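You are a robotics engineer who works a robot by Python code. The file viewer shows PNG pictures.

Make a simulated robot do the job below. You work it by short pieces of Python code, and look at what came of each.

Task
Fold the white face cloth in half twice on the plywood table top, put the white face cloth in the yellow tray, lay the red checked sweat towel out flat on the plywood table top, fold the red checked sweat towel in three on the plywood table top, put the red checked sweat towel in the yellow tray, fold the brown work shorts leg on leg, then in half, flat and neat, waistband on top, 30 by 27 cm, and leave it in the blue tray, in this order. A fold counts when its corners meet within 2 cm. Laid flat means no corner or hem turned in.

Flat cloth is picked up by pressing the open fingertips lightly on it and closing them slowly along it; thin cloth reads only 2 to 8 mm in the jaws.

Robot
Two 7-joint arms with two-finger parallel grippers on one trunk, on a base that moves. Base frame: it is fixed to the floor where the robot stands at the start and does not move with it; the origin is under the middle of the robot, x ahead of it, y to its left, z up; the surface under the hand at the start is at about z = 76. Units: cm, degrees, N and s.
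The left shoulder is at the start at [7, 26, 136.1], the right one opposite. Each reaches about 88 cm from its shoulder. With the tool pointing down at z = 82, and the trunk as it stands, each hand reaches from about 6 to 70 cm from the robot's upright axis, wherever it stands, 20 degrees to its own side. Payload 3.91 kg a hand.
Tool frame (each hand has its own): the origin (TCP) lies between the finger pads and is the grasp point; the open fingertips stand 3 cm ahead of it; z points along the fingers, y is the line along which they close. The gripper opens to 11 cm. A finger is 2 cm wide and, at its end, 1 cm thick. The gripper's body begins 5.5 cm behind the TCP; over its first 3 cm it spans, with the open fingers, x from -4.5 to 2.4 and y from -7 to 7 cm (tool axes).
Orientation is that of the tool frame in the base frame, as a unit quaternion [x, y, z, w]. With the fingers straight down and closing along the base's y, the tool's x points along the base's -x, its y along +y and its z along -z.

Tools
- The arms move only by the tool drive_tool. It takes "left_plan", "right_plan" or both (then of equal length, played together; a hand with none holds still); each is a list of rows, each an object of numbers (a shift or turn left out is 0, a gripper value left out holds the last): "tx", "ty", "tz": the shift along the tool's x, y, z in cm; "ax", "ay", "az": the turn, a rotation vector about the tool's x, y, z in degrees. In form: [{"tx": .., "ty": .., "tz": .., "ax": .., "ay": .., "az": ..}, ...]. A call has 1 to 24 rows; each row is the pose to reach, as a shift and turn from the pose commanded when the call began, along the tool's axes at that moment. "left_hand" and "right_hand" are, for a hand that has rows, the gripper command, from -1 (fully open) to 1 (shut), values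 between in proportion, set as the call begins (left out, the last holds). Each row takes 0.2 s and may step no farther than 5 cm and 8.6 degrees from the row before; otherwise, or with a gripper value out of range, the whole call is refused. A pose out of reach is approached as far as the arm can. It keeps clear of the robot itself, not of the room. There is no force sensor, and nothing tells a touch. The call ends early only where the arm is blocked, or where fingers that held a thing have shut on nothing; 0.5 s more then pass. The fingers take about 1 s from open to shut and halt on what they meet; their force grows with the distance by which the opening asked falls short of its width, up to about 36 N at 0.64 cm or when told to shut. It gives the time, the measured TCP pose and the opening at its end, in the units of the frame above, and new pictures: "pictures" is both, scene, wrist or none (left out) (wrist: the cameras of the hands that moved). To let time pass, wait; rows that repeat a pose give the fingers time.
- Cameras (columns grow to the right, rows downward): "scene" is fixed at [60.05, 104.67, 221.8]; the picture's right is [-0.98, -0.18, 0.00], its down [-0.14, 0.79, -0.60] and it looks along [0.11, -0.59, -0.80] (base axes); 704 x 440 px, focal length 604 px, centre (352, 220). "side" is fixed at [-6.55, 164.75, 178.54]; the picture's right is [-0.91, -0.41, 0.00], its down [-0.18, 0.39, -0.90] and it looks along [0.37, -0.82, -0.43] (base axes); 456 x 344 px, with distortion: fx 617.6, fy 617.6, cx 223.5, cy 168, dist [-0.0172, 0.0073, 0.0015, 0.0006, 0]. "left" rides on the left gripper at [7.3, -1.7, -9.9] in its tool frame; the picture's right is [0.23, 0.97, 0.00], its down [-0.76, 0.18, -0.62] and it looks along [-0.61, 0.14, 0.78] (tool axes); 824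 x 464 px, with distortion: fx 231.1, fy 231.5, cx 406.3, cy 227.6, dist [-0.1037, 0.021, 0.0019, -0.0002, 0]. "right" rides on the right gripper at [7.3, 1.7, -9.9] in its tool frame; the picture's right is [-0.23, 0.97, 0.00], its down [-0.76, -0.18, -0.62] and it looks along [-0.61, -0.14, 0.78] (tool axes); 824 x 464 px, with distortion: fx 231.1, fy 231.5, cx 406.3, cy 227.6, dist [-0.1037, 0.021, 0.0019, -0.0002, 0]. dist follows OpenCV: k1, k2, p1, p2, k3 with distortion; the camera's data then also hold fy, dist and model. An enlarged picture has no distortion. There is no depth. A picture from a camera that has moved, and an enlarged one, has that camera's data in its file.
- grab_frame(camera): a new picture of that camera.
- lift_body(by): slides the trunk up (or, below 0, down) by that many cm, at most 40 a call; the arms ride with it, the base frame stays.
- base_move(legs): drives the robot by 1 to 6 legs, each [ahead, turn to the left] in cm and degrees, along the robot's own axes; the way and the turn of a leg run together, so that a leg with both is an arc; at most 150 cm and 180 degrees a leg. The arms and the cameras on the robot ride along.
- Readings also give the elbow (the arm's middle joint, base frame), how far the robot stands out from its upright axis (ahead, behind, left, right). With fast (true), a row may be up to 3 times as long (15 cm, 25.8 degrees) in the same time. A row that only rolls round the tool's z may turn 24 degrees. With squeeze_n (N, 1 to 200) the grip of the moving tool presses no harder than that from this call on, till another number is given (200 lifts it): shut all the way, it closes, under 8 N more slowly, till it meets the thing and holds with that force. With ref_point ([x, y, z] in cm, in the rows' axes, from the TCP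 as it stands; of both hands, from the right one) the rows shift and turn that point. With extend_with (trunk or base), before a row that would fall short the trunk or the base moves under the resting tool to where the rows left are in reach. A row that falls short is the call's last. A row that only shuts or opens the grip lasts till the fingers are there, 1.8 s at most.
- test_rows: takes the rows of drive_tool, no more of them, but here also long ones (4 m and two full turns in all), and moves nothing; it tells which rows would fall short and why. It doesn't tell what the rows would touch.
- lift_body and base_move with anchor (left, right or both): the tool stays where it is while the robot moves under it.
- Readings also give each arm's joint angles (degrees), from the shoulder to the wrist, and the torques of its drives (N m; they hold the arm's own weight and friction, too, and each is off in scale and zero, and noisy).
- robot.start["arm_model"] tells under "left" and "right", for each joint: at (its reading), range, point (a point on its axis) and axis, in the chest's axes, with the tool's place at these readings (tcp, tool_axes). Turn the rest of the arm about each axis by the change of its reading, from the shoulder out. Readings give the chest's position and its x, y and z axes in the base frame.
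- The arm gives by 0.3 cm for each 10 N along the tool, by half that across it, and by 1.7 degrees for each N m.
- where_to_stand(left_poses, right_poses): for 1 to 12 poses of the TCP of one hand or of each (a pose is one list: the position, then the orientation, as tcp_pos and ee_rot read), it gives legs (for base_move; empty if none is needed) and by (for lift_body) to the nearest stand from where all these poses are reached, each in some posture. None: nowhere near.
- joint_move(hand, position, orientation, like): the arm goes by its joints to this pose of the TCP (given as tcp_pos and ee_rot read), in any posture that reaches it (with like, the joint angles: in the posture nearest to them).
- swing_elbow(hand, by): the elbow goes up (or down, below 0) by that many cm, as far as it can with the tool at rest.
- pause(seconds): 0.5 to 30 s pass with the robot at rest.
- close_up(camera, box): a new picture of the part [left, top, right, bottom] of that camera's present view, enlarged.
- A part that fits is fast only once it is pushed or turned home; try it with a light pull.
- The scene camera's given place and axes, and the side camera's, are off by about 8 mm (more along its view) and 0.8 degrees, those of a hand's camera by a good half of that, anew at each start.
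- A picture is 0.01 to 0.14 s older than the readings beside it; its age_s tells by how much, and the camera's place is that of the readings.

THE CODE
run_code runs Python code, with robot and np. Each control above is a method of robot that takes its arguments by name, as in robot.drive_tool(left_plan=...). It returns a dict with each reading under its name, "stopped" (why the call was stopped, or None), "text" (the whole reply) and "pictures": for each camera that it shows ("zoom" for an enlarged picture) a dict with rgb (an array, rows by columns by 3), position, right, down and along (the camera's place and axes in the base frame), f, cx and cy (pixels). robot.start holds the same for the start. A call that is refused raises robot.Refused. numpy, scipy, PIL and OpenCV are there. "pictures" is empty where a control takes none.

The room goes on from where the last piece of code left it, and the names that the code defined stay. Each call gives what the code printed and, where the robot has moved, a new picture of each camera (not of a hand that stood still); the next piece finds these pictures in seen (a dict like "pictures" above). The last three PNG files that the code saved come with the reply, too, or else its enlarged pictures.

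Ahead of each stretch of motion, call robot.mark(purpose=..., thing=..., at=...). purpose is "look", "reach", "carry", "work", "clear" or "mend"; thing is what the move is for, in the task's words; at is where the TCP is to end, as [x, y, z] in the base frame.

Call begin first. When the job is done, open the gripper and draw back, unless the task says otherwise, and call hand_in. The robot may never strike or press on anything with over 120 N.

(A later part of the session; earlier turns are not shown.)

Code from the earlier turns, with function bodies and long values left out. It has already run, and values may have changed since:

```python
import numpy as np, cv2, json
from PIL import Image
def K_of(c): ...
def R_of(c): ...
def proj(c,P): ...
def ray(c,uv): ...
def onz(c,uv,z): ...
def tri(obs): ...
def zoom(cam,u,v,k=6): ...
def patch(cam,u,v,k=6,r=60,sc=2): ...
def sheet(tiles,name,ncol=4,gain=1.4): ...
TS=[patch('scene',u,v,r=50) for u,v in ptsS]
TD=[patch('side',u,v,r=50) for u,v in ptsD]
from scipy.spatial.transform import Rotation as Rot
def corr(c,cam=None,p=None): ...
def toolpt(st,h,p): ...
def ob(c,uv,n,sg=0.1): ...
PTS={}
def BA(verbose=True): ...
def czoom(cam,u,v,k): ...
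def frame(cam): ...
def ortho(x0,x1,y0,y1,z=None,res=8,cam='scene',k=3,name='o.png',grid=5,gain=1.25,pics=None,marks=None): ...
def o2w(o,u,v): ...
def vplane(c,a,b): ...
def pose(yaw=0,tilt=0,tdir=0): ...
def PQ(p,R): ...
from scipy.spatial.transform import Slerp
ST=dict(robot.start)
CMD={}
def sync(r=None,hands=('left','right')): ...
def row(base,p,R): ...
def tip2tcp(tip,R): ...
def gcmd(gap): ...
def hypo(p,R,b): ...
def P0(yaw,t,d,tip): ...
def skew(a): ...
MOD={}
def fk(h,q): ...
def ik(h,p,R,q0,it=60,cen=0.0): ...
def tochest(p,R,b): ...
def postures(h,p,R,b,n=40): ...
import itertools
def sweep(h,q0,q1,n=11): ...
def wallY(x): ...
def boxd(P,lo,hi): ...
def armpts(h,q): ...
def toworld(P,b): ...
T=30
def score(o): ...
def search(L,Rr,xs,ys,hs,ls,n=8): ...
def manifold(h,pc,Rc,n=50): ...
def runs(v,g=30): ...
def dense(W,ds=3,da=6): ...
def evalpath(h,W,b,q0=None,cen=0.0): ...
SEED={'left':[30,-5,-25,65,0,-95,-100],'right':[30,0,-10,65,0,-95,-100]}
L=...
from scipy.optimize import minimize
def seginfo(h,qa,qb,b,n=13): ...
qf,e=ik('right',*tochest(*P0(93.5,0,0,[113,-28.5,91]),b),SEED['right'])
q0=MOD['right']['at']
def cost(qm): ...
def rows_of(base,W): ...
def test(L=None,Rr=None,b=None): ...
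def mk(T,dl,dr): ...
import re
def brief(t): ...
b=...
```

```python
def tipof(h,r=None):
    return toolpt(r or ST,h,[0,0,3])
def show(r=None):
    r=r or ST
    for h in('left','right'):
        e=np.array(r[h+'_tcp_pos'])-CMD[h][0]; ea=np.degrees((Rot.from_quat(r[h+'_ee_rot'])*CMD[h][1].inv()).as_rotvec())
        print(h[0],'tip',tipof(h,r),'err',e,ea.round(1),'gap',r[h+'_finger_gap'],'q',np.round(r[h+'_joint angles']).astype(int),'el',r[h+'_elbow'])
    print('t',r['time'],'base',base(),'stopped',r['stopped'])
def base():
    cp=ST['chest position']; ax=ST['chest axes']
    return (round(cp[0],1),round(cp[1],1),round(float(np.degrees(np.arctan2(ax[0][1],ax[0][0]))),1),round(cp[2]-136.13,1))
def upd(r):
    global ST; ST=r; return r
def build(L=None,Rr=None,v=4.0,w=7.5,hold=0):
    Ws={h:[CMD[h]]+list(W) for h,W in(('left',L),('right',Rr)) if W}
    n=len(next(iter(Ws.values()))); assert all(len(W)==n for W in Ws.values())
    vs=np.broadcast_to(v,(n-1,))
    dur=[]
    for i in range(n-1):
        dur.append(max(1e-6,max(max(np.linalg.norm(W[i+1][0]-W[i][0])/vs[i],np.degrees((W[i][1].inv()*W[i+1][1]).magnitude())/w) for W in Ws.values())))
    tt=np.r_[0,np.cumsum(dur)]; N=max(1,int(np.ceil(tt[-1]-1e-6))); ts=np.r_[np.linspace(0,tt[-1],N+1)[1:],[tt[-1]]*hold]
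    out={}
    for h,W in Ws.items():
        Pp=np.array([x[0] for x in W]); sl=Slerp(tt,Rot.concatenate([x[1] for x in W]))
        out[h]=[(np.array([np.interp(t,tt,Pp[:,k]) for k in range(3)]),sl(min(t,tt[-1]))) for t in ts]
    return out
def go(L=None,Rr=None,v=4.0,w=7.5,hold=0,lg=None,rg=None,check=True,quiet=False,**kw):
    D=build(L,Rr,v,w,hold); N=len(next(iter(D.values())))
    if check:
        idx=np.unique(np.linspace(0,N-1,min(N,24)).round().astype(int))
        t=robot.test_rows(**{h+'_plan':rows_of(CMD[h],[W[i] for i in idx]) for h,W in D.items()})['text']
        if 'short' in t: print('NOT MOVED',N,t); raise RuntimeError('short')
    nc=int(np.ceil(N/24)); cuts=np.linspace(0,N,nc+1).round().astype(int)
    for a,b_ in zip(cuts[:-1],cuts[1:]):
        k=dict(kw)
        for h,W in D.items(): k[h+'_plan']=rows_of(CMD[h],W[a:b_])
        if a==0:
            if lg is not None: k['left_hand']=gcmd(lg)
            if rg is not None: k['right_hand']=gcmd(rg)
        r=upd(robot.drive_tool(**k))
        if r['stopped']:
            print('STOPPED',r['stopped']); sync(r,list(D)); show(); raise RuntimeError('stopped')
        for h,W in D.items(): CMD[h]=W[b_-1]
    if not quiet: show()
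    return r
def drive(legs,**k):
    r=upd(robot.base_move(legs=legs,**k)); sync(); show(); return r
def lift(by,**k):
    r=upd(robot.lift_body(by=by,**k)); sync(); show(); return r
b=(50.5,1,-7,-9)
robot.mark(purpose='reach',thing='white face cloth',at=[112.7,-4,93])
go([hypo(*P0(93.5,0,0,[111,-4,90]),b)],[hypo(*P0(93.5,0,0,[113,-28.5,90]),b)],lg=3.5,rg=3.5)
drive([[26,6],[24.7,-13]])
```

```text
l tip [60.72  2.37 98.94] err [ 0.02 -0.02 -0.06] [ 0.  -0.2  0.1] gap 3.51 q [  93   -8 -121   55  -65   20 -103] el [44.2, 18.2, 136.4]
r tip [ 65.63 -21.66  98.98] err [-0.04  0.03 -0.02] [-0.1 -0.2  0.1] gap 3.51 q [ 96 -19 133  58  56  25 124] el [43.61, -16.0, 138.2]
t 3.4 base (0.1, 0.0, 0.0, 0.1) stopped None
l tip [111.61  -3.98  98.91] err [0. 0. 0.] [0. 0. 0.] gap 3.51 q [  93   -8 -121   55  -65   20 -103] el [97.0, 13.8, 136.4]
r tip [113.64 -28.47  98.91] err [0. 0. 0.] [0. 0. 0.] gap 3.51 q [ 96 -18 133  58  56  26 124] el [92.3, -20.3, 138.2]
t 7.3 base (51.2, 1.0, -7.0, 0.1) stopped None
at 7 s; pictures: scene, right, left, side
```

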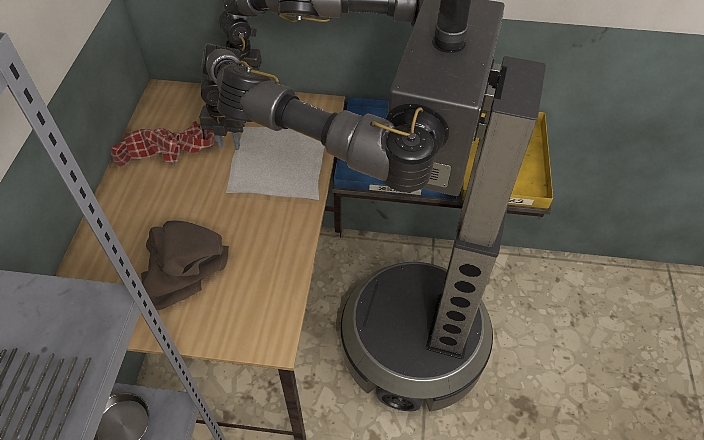

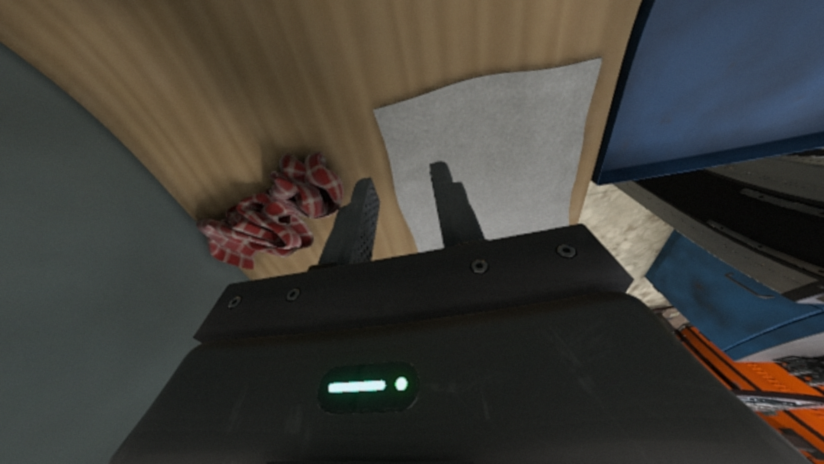

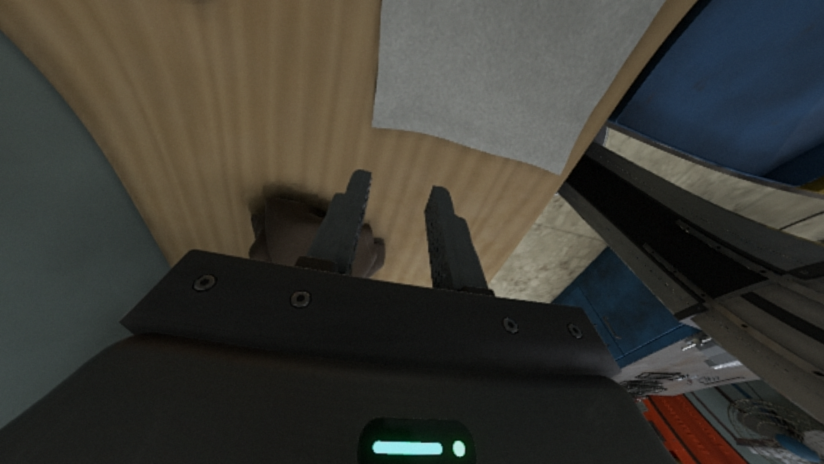

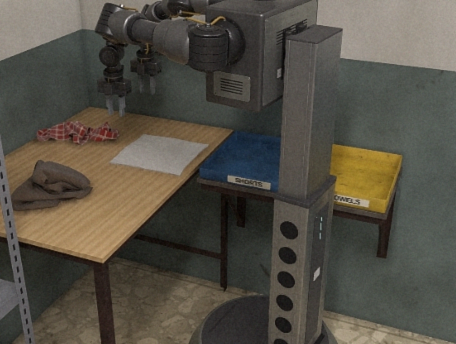

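```python
def patchP(cam,P,k=4,r=50,sc=2):
    """raw (uncorrected) tile about the predicted place of world point P"""
    b=frame(cam); u,v=proj(b,P)[0]
    t=patch(cam,u,v,k=k,r=r,sc=sc); t['cam']=cam; return t
TA=[patchP('right',PTS['c1']),patchP('right',PTS['c2']),patchP('left',PTS['c4']),patchP('left',PTS['c3'])]
for cam in('scene','side'):
    TA+=[patchP(cam,toolpt(ST,'left',[-1,sg*2.25,3]),k=6) for sg in(1,-1)]
TA+=[patchP('side',toolpt(ST,'right',[-1,sg*2.25,3]),k=6) for sg in(1,-1)]
stA=ST
lift(-9)
TA+=[patchP('right',PTS['c1']),patchP('right',PTS['c2']),patchP('left',PTS['c4']),patchP('left',PTS['c3'])]
TA+=[patchP('scene',toolpt(ST,'left',[-1,sg*2.25,3]),k=6) for sg in(1,-1)]
stB=ST
sheet(TA,'a.png')
```

```text
l tip [111.43  -3.88  90.09] err [0. 0. 0.] [0. 0. 0.] gap 3.51 q [  93   -8 -121   55  -65   20 -103] el [97.0, 13.8, 127.5]
r tip [113.47 -28.42  90.13] err [0. 0. 0.] [0. 0. 0.] gap 3.51 q [ 96 -18 133  58  56  26 124] el [92.31, -20.4, 129.3]
t 9.0 base (50.9, 1.1, -7.0, -8.9) stopped None
at 9 s; pictures: scene, right, left, side, a.png
```

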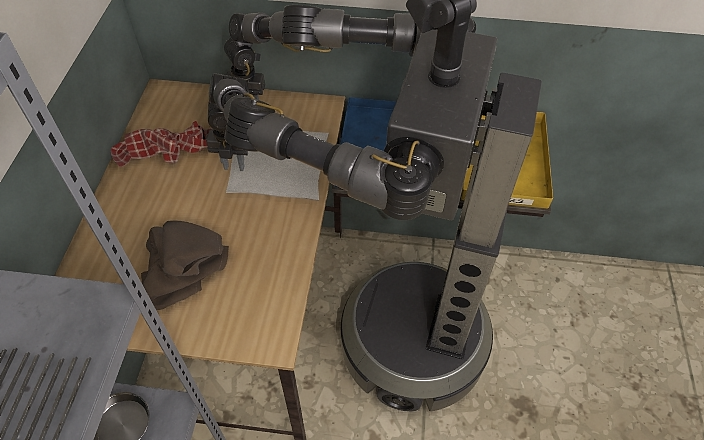

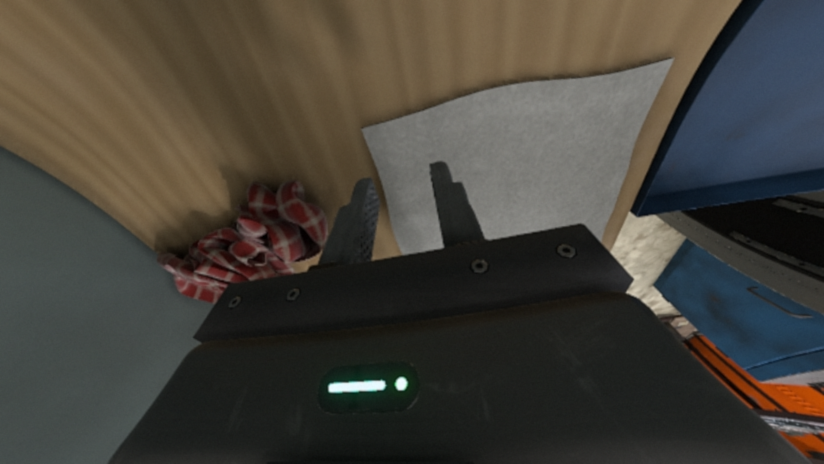

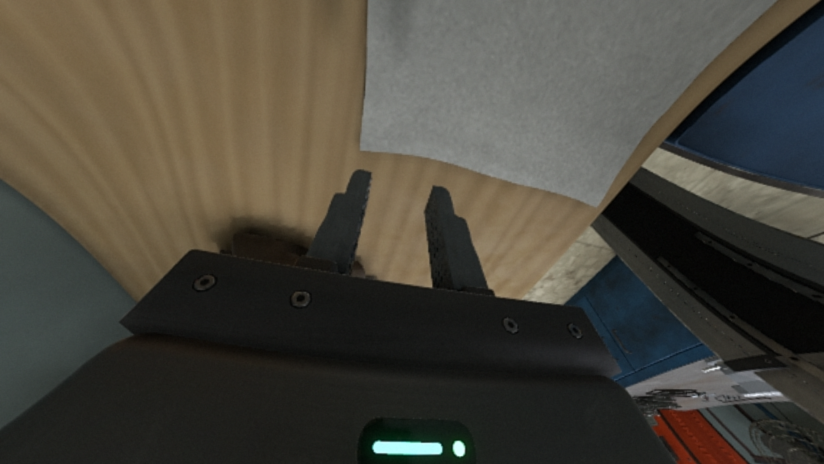

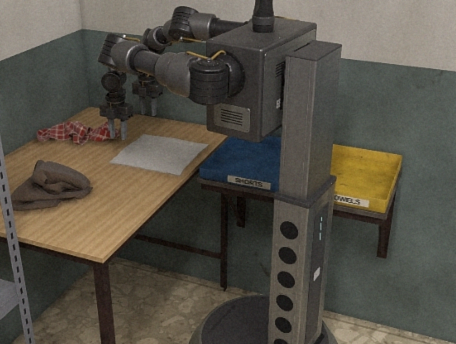

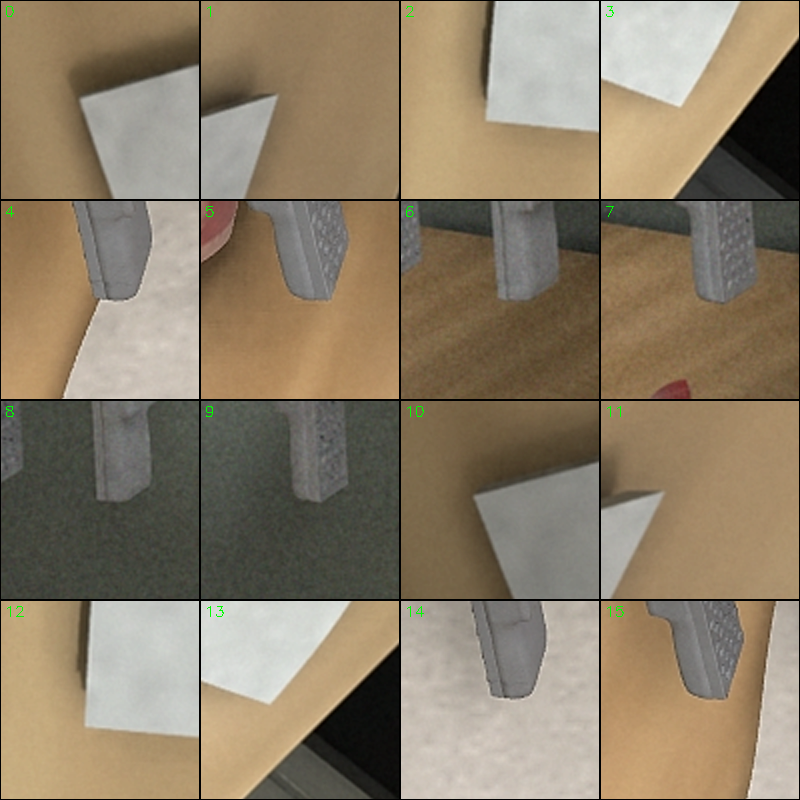

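```python
for i,uv,n in[(0,(80,99),'c1'),(1,(78,94),'c2'),(2,(86,120),'c4'),(3,(81,107),'c3'),(10,(73,95),'c1'),(11,(65,91),'c2'),(12,(85,125),'c4'),(13,(70,104),'c3')]: ob(TA[i],uv,n,.1)
for i,uv,st,h,sg in[(4,(94,98),stA,'left',1),(5,(130,99),stA,'left',-1),(6,(98,98),stA,'left',1),(7,(122,102),stA,'left',-1),(8,(97,99),stA,'right',1),(9,(120,101),stA,'right',-1),(14,(92,96),stB,'left',1),(15,(127,98),stB,'left',-1)]:
    ob(TA[i],uv,toolpt(st,h,[-1,sg*1.755,3]),.12)
BA()
for c in(TS[6],):
    print(onz(corr(c),(100,99),PTS['c3'][2]))
    for zz in (79.6,79.8,80,80.2): print(zz,onz(corr(c),(99,110),zz),onz(corr(TD[6]),(98,117),zz))
```

```text
scene [ 0.36 -0.9  -0.41  0.21  0.26 -1.51] [0.13 0.13 0.1  0.41 0.41 0.32]
side [ 0.8   0.21  0.44  0.15  0.19 -0.28] [0.09 0.1  0.09 0.37 0.34 0.34]
left [-0.06 -0.3   0.13  0.29 -0.08  0.84] [0.23 0.17 0.19 0.1  0.1  0.12]
right [ 0.24 -0.03 -0.42  0.14  0.38  0.34] [0.27 0.23 0.23 0.11 0.1  0.14]
bBL [ 85.37 -50.32  79.89] [0.2  0.33 0.17]
bBR [ 47.32 -51.61  79.9 ] [0.18 0.25 0.17]
bFL [ 83.79 -13.21  79.89] [0.17 0.21 0.16]
bFR [ 45.74 -14.8   79.9 ] [0.14 0.19 0.16]
c1 [117.4  -30.01  80.44] [0.08 0.1  0.09]
c2 [ 89.19 -31.96  80.44] [0.09 0.12 0.09]
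c3 [86.77 -3.8  80.47] [0.09 0.11 0.09]
c4 [115.02  -1.99  80.52] [0.08 0.09 0.09]
tFR [156.59 -47.68  79.83] [0.34 0.45 0.25]
tNL [82.66 49.02 79.83] [0.21 0.25 0.25]
tNR [ 86.93 -50.69  79.82] [0.21 0.42 0.25]
yBL [ 45.68 -51.67  80.88] [0.18 0.25 0.18]
yFL [ 44.19 -14.85  80.88] [0.14 0.2  0.17]
yFR [ 17.52 -16.1   80.88] [0.19 0.31 0.19]
[]
[86.75 -3.85 80.47]
79.6 [86.87 -4.17 79.6 ] [87.18 -4.55 79.6 ]
79.8 [86.84 -4.01 79.8 ] [86.99 -4.21 79.8 ]
80 [86.8  -3.86 80.  ] [86.8  -3.86 80.  ]
80.2 [86.76 -3.71 80.2 ] [86.61 -3.52 80.2 ]
at 9 s; pictures: none, as the robot has not moved
```

```python
ZT=80.0
robot.mark(purpose='reach',thing='white face cloth',at=[112.95,-4.2,83.1])
tl=np.array([112.95,-4.2,80.1]); tr=np.array([114.95,-28.5,80.1])
up=lambda z:np.array([0,0,z])
go([P0(93.5,0,0,tl+up(2.5)),P0(93.5,0,0,tl)],[P0(93.5,0,0,tr+up(2.5)),P0(93.5,0,0,tr)],v=[3,1])
print(ST['left_joint torques'],ST['right_joint torques'])
def look(cam,P,k=3,name=None,g=.7):
    b=frame(cam); u,v=proj(b,P)[0]; c=czoom(cam,u,v,k)
    im=np.clip(255*(c['rgb']/255.)**g,0,255).astype(np.uint8); c['im']=im
    if name: Image.fromarray(im).save(name)
    return c
def multi(items,name,ncol=2):
    cs=[look(*it) for it in items]; h=max(c['im'].shape[0] for c in cs); w=max(c['im'].shape[1] for c in cs)
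    nr=(len(cs)+ncol-1)//ncol; out=np.zeros((nr*h,ncol*w,3),np.uint8)
    for i,c in enumerate(cs):
        a,b_=c['im'].shape[:2]; out[(i//ncol)*h:(i//ncol)*h+a,(i%ncol)*w:(i%ncol)*w+b_]=c['im']; c['off']=((i%ncol)*w,(i//ncol)*h)
    Image.fromarray(out).save(name); return cs
_=multi([('left',tl,3.5),('right',tr,3.5),('scene',tl,6),('side',tl,6)],'a.png')
```

```text
l tip [113.02  -4.19  80.35] err [0.07 0.01 0.25] [-0.1 -0.1 -0. ] gap 3.51 q [  79  -17 -136   29  -57   30 -110] el [93.7, 8.6, 118.5]
r tip [115.   -28.45  80.36] err [0.05 0.05 0.26] [-0.1 -0.1 -0. ] gap 3.51 q [ 81 -10 135  31  53  32 133] el [91.8, -26.0, 118.9]
t 10.7 base (50.8, 1.1, -7.0, -8.9) stopped None
[20.58, -3.99, 4.91, 1.76, 0.34, 0.32, 0.17] [30.01, 0.18, -2.36, -3.27, 0.34, -0.06, 0.39]
at 11 s; pictures: scene, right, left, side, a.png
```

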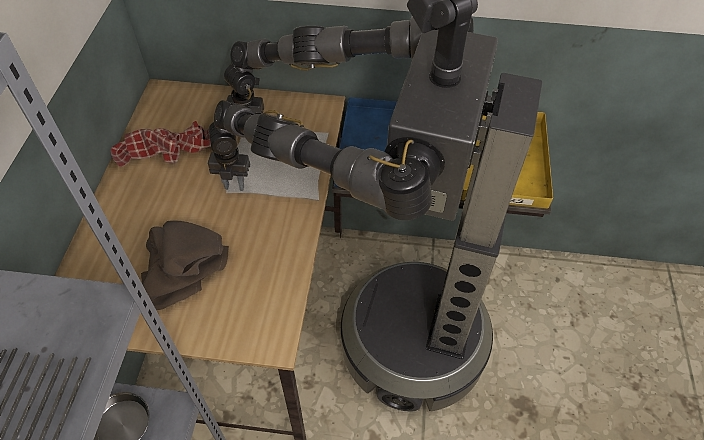

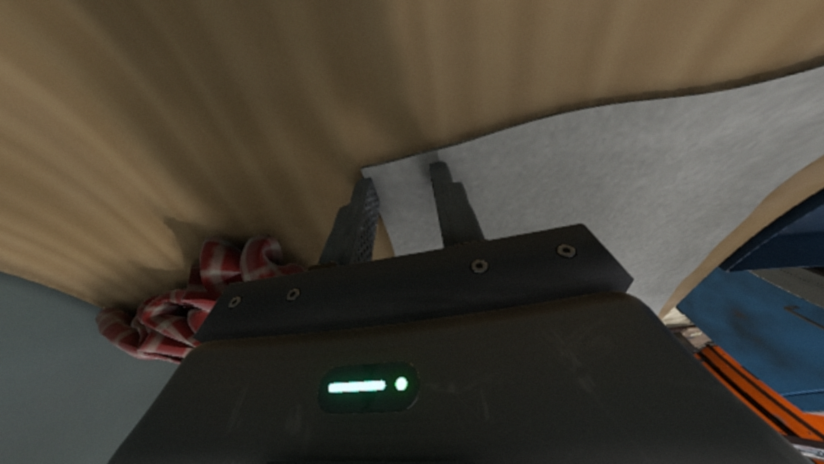

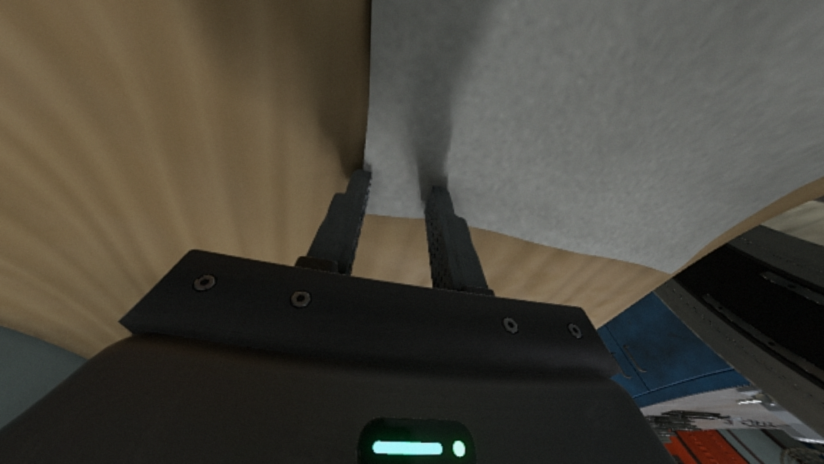

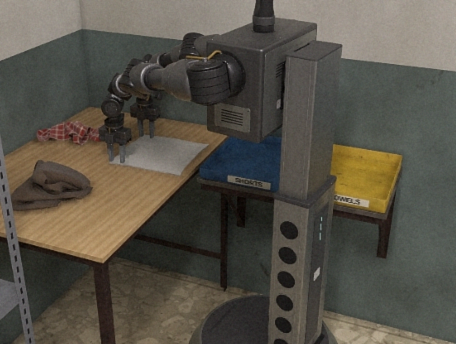

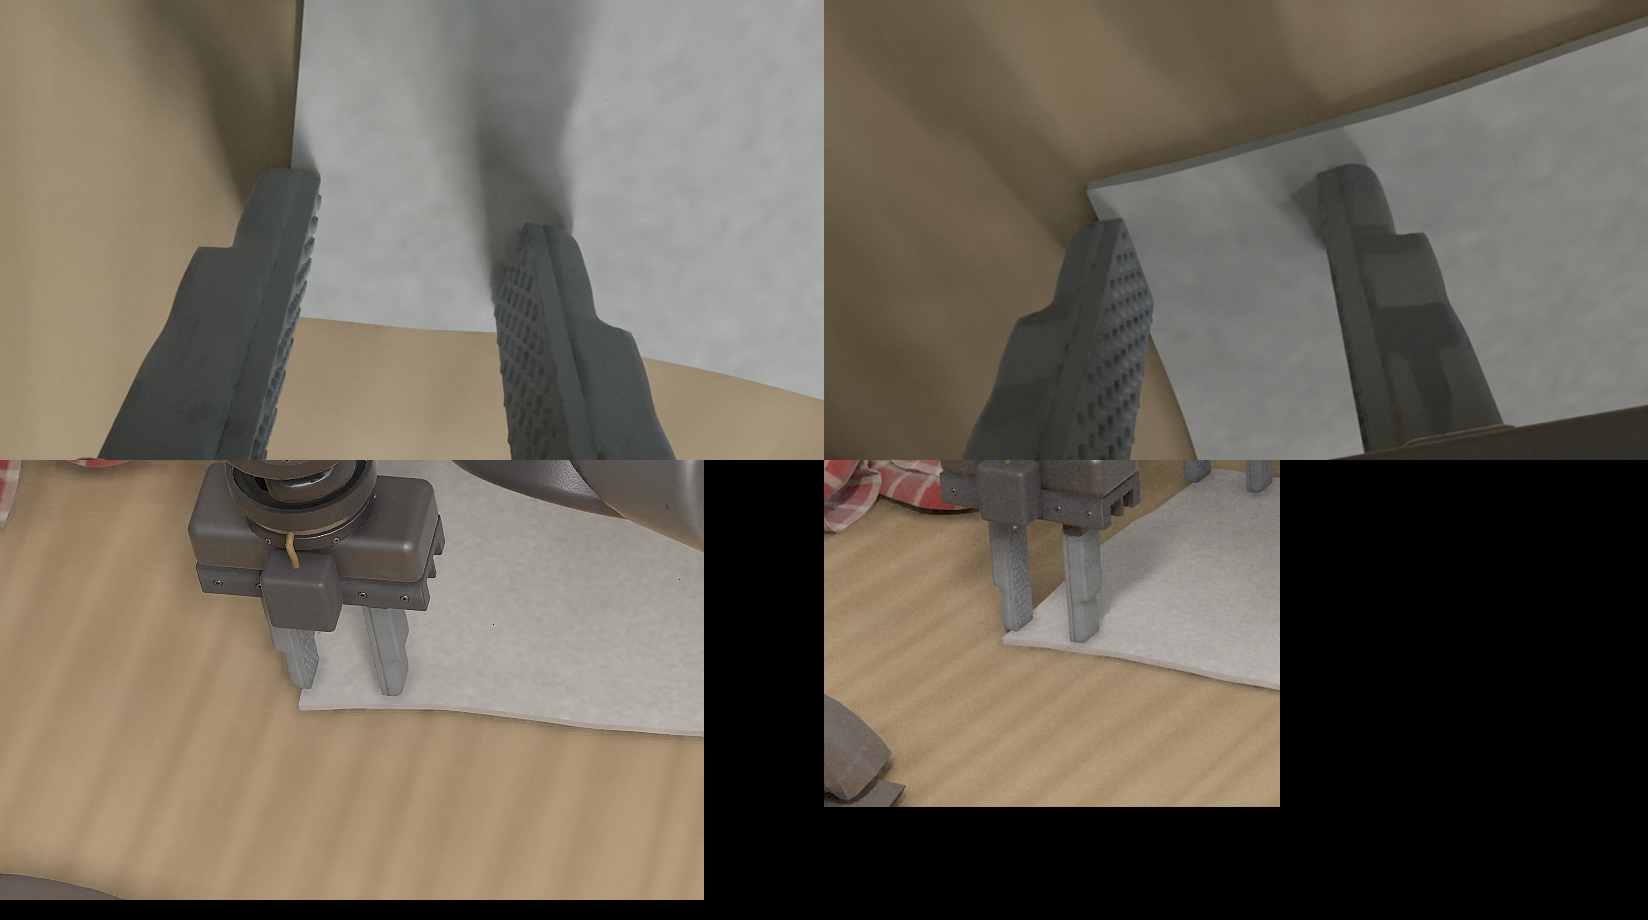

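```python
def grip(lg=None,rg=None,n=1,**kw):
    k=dict(kw)
    if lg is not None: k['left_plan']=[{}]*n; k['left_hand']=gcmd(lg)
    if rg is not None: k['right_plan']=[{}]*n; k['right_hand']=gcmd(rg)
    r=upd(robot.drive_tool(**k)); show(); return r
robot.mark(purpose='work',thing='white face cloth',at=[112.95,-4.2,83.1])
grip(0,0,squeeze_n=7)
_=multi([('left',tl,3.5),('right',tr,3.5),('scene',tl,6),('side',tl,6)],'a.png')
```

```text
l tip [112.94  -4.28  80.41] err [-0.03 -0.08  0.31] [-0.1 -0.4  0.1] gap 0.48 q [  80  -17 -134   31  -57   28 -110] el [93.9, 8.9, 118.8]
r tip [114.95 -28.42  80.38] err [0.   0.07 0.28] [ 0.2  0.  -0. ] gap 0.63 q [ 81 -10 135  31  54  32 133] el [91.8, -26.0, 119.0]
t 13.8 base (50.9, 1.1, -7.0, -9.0) stopped None
at 14 s; pictures: scene, right, left, side, a.png
```

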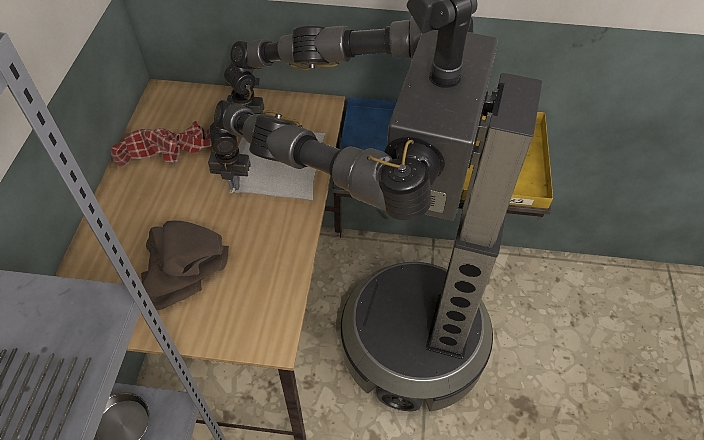

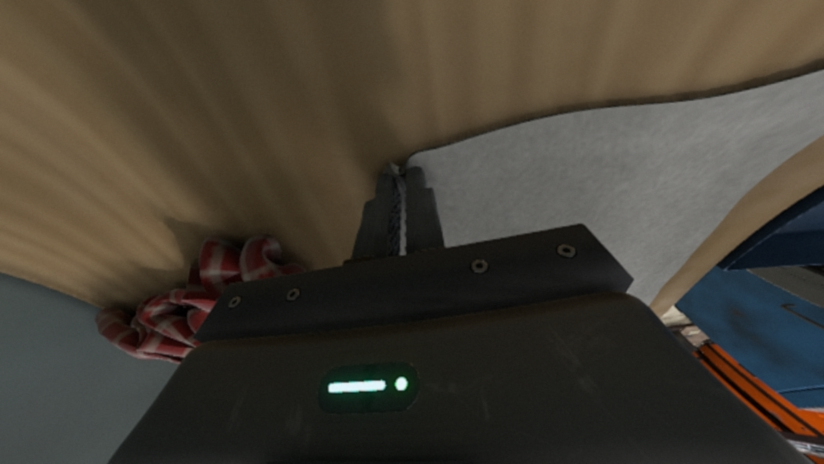

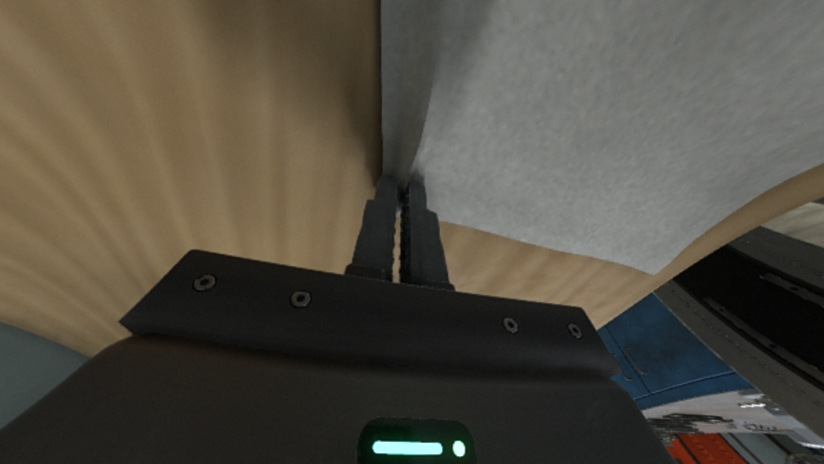

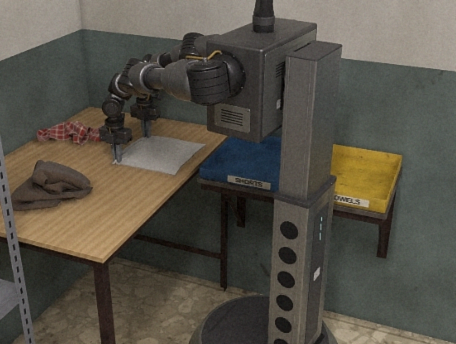

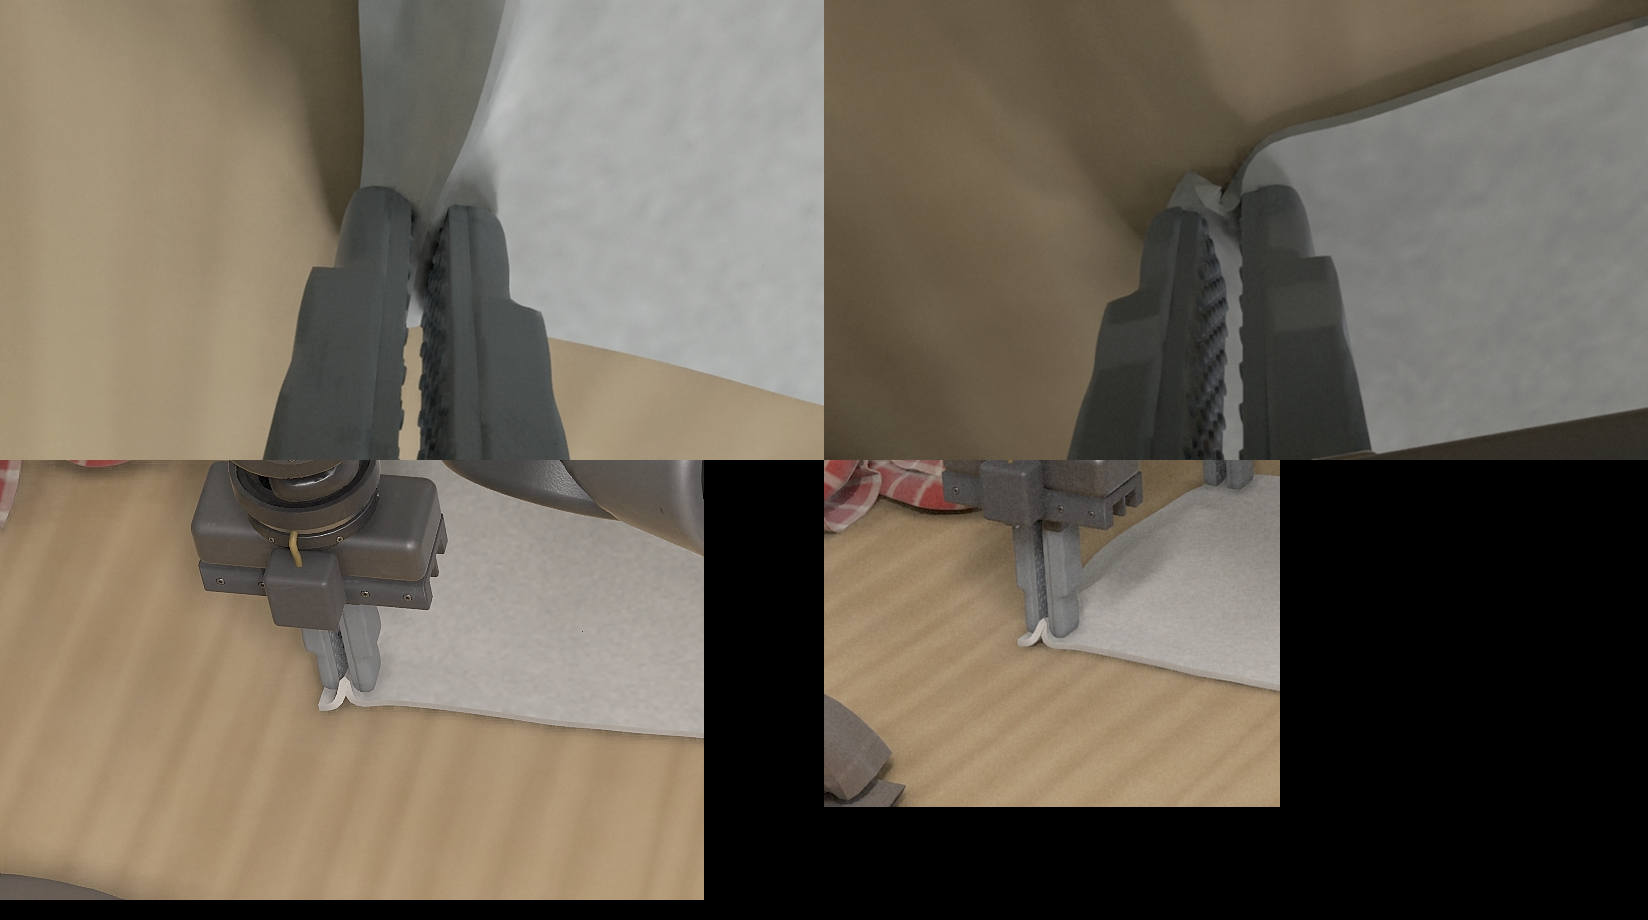

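```python
def arc(a,b_,H,ths,yaw,T,td,zend=None):
    a=np.array(a,float); b_=np.array(b_,float); W=[]
    for th in ths:
        s_=(1-np.cos(np.radians(th)))/2; p=a+(b_-a)*s_; p[2]+=H*np.sin(np.radians(th))
        W.append(P0(yaw,T*th/180,td,p))
    return W
el=np.array([92.4,-5.9,81.9]); er=np.array([94.7,-30.3,81.9])
ths=[20,40,60,80,100,120,135]
robot.mark(purpose='work',thing='white face cloth',at=[91,-5.9,84.5])
go(arc(tl,el,8,ths,93.5,28,173.5),arc(tr,er,8,ths,93.5,28,198.5),v=2.2,lg=0,rg=0,squeeze_n=25)
_=multi([('left',tipof('left')-up(4),2),('right',tipof('right')-up(4),2),('scene',[98,-15,82],4.5),('side',[98,-15,82],4.5)],'a.png')
```

```text
l tip [95.49 -5.63 87.25] err [ 0.1   0.04 -0.03] [-0.2  0.4 -0.2] gap 0.42 q [  92  -10 -119  106  -70  -25  -54] el [96.5, 12.4, 126.8]
r tip [ 97.69 -29.91  87.25] err [ 0.03  0.14 -0.04] [-0.1  0.2 -0.2] gap 0.36 q [103 -21 142 117  50 -27  80] el [91.5, -18.3, 133.0]
t 16.6 base (51.1, 1.2, -7.0, -9.0) stopped None
at 17 s; pictures: scene, right, left, side, a.png
```

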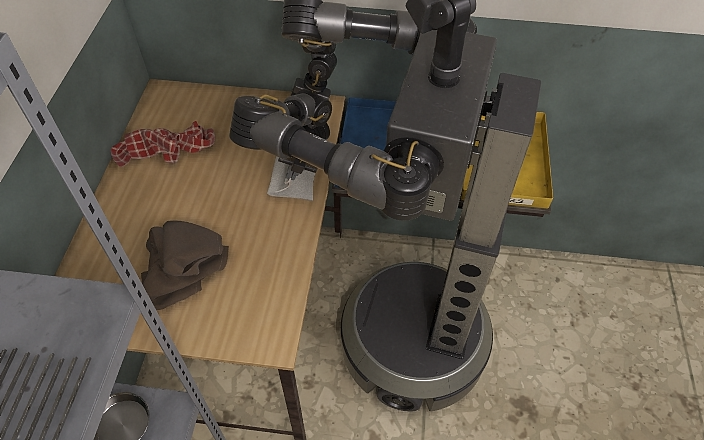

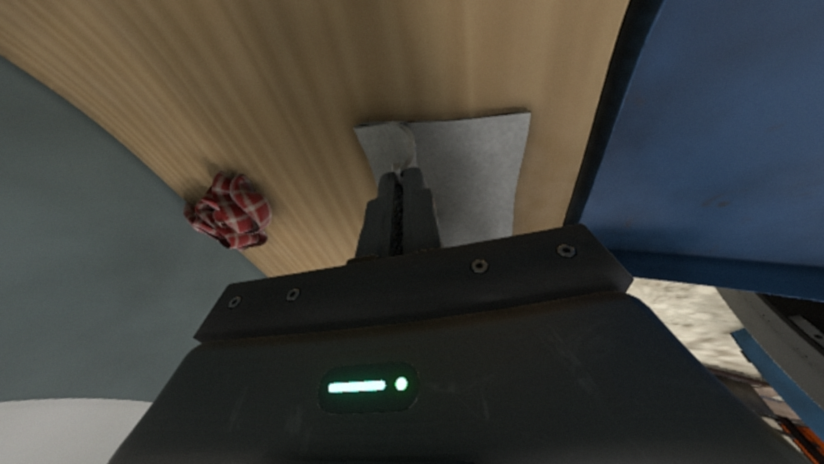

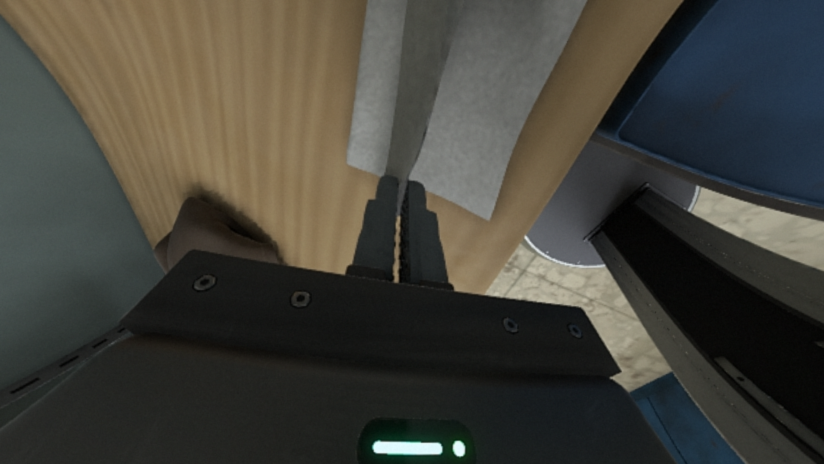

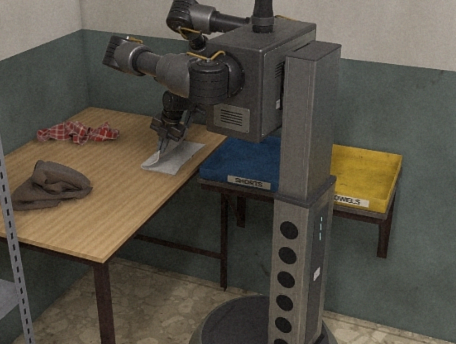

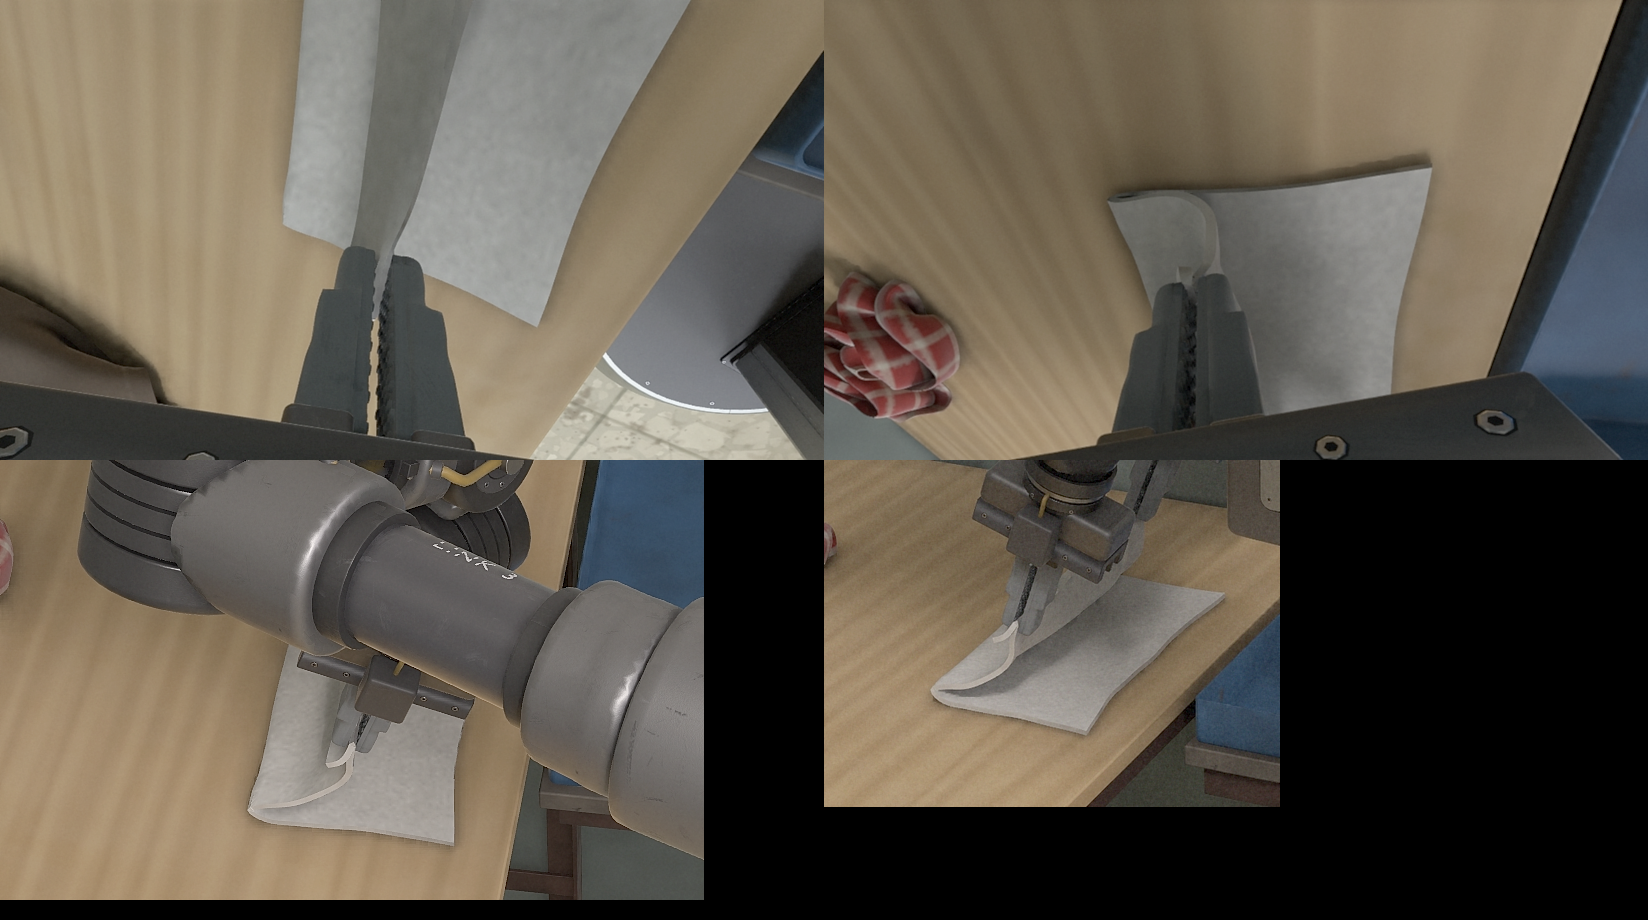

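```python
cs=_
def px(i,u,v,z): c=cs[i]; return onz(c,(u-c['off'][0],v-c['off'][1]),z)
print('left near',px(0,537,326,80.5),px(2,454,841,80.5),'right near',px(1,1431,168,80.5))
print('fold',px(0,284,222,80.7),px(1,1109,200,80.7),px(2,249,812,80.7))
```

```text
left near [88.51 -3.4  80.5 ] [88.51 -3.49 80.5 ] right near [ 90.4  -31.56  80.5 ]
fold [102.67  -3.01  80.7 ] [104.47 -31.3   80.7 ] [102.5   -3.41  80.7 ]
at 17 s; pictures: none, as the robot has not moved
```

```python
el=np.array([92.7,-5.7,82.0]); er=np.array([94.6,-30.05,82.0])
ths=[150,165,180]
go(arc(tl,el,8,ths,93.5,30,173.5),arc(tr,er,8,ths,93.5,30,196),v=1.8)
robot.mark(purpose='clear',thing='white face cloth',at=[87,-5.7,91])
grip(2.2,2.2)
_=multi([('left',tipof('left'),2.5),('right',tipof('right'),2.5),('scene',[95,-8,82],6),('side',[95,-8,82],6)],'a.png')
```

```text
l tip [92.66 -5.74 81.93] err [-0.02 -0.05 -0.06] [ 0.2  0.4 -0. ] gap 0.42 q [  84  -19 -128  104  -76  -38  -40] el [93.7, 7.4, 121.4]
r tip [ 94.56 -30.04  81.94] err [-0.03 -0.01 -0.06] [0.2 0.1 0.2] gap 0.34 q [ 91 -15 144 119  59 -47  65] el [92.5, -22.1, 125.5]
t 18.4 base (51.0, 1.1, -7.0, -8.9) stopped None
l tip [92.72 -5.76 81.92] err [ 0.01 -0.07 -0.09] [ 0.3 -0.1 -0.2] gap 2.23 q [  84  -19 -128  104  -76  -39  -39] el [93.5, 7.2, 121.4]
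r tip [ 94.62 -30.03  81.92] err [ 0.02  0.02 -0.08] [ 0.1  0.2 -0.3] gap 2.25 q [ 91 -15 144 119  59 -48  66] el [92.5, -21.9, 125.5]
t 23.6 base (51.0, 1.1, -7.0, -8.9) stopped None
at 24 s; pictures: scene, right, left, side, a.png
```

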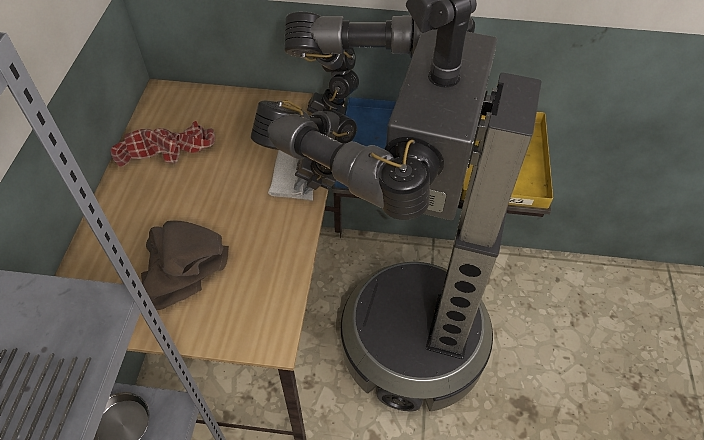

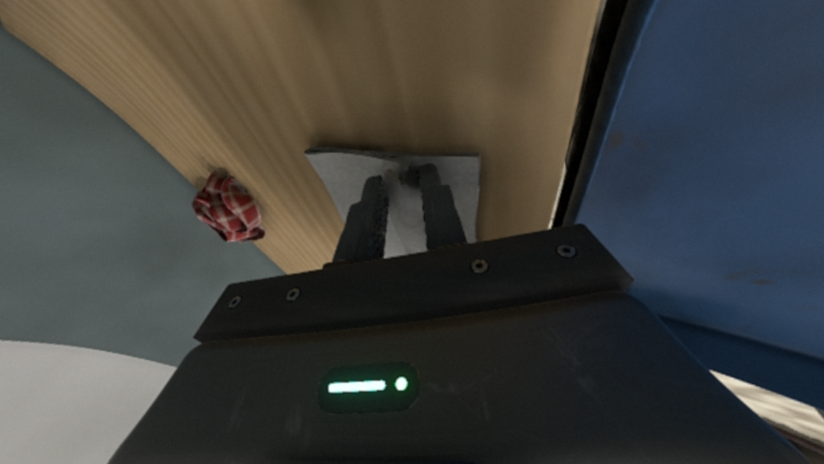

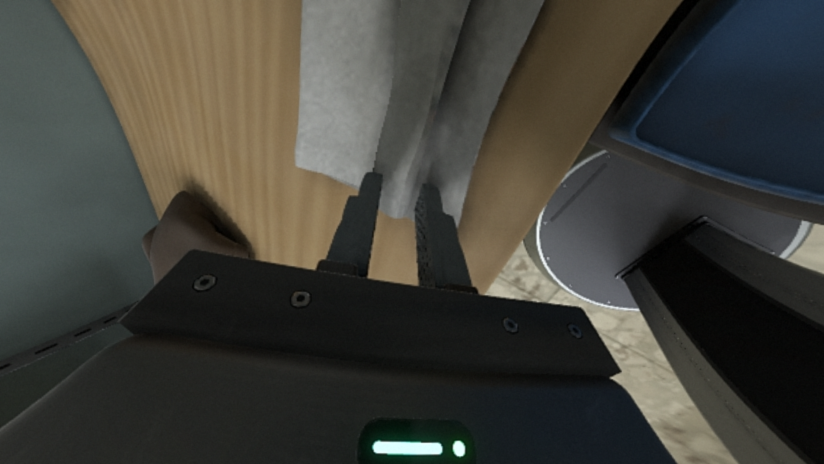

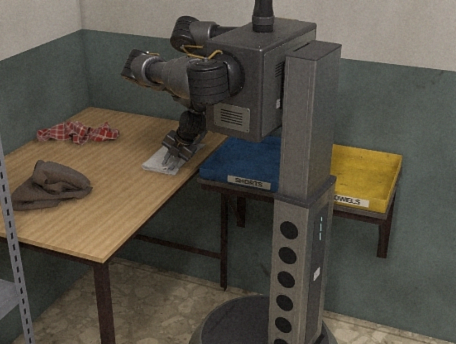

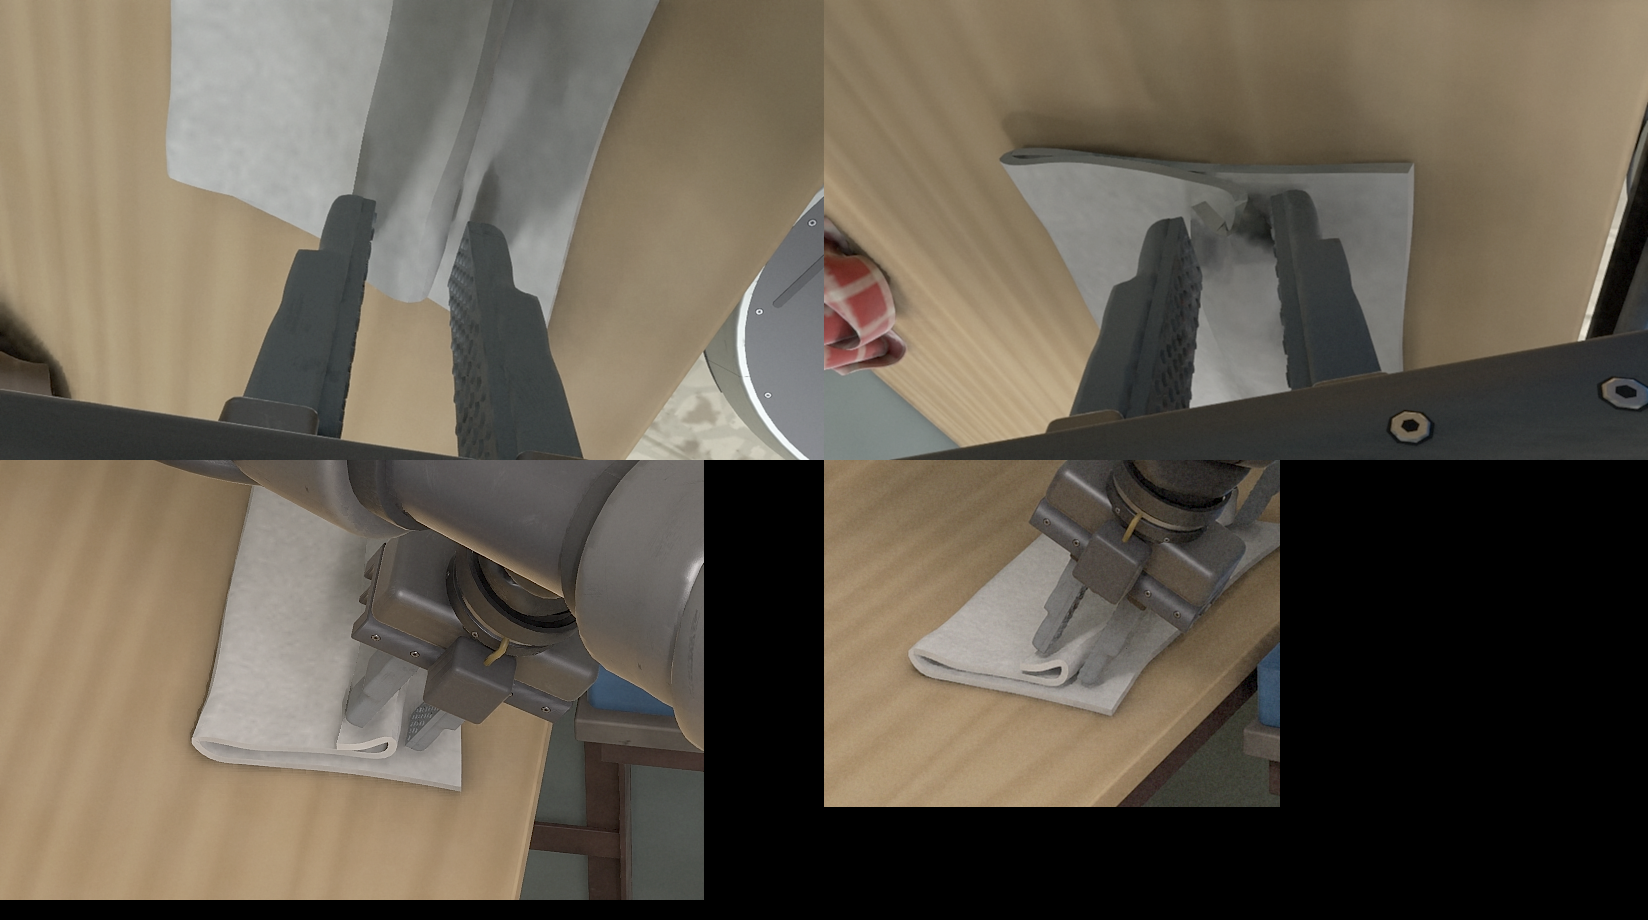

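```python
cs=multi([('right',tipof('right')+[0.5,-1,-.5],6),('left',tipof('left')+[0,-4,-1],1.5),('side',[95,-28,82],6),('scene',[95,-4,81],6)],'a.png')
print(onz(cs[3],(338,745-460),81.6))
```

```text
[94.61  0.59 81.6 ]
at 24 s; pictures: a.png
```

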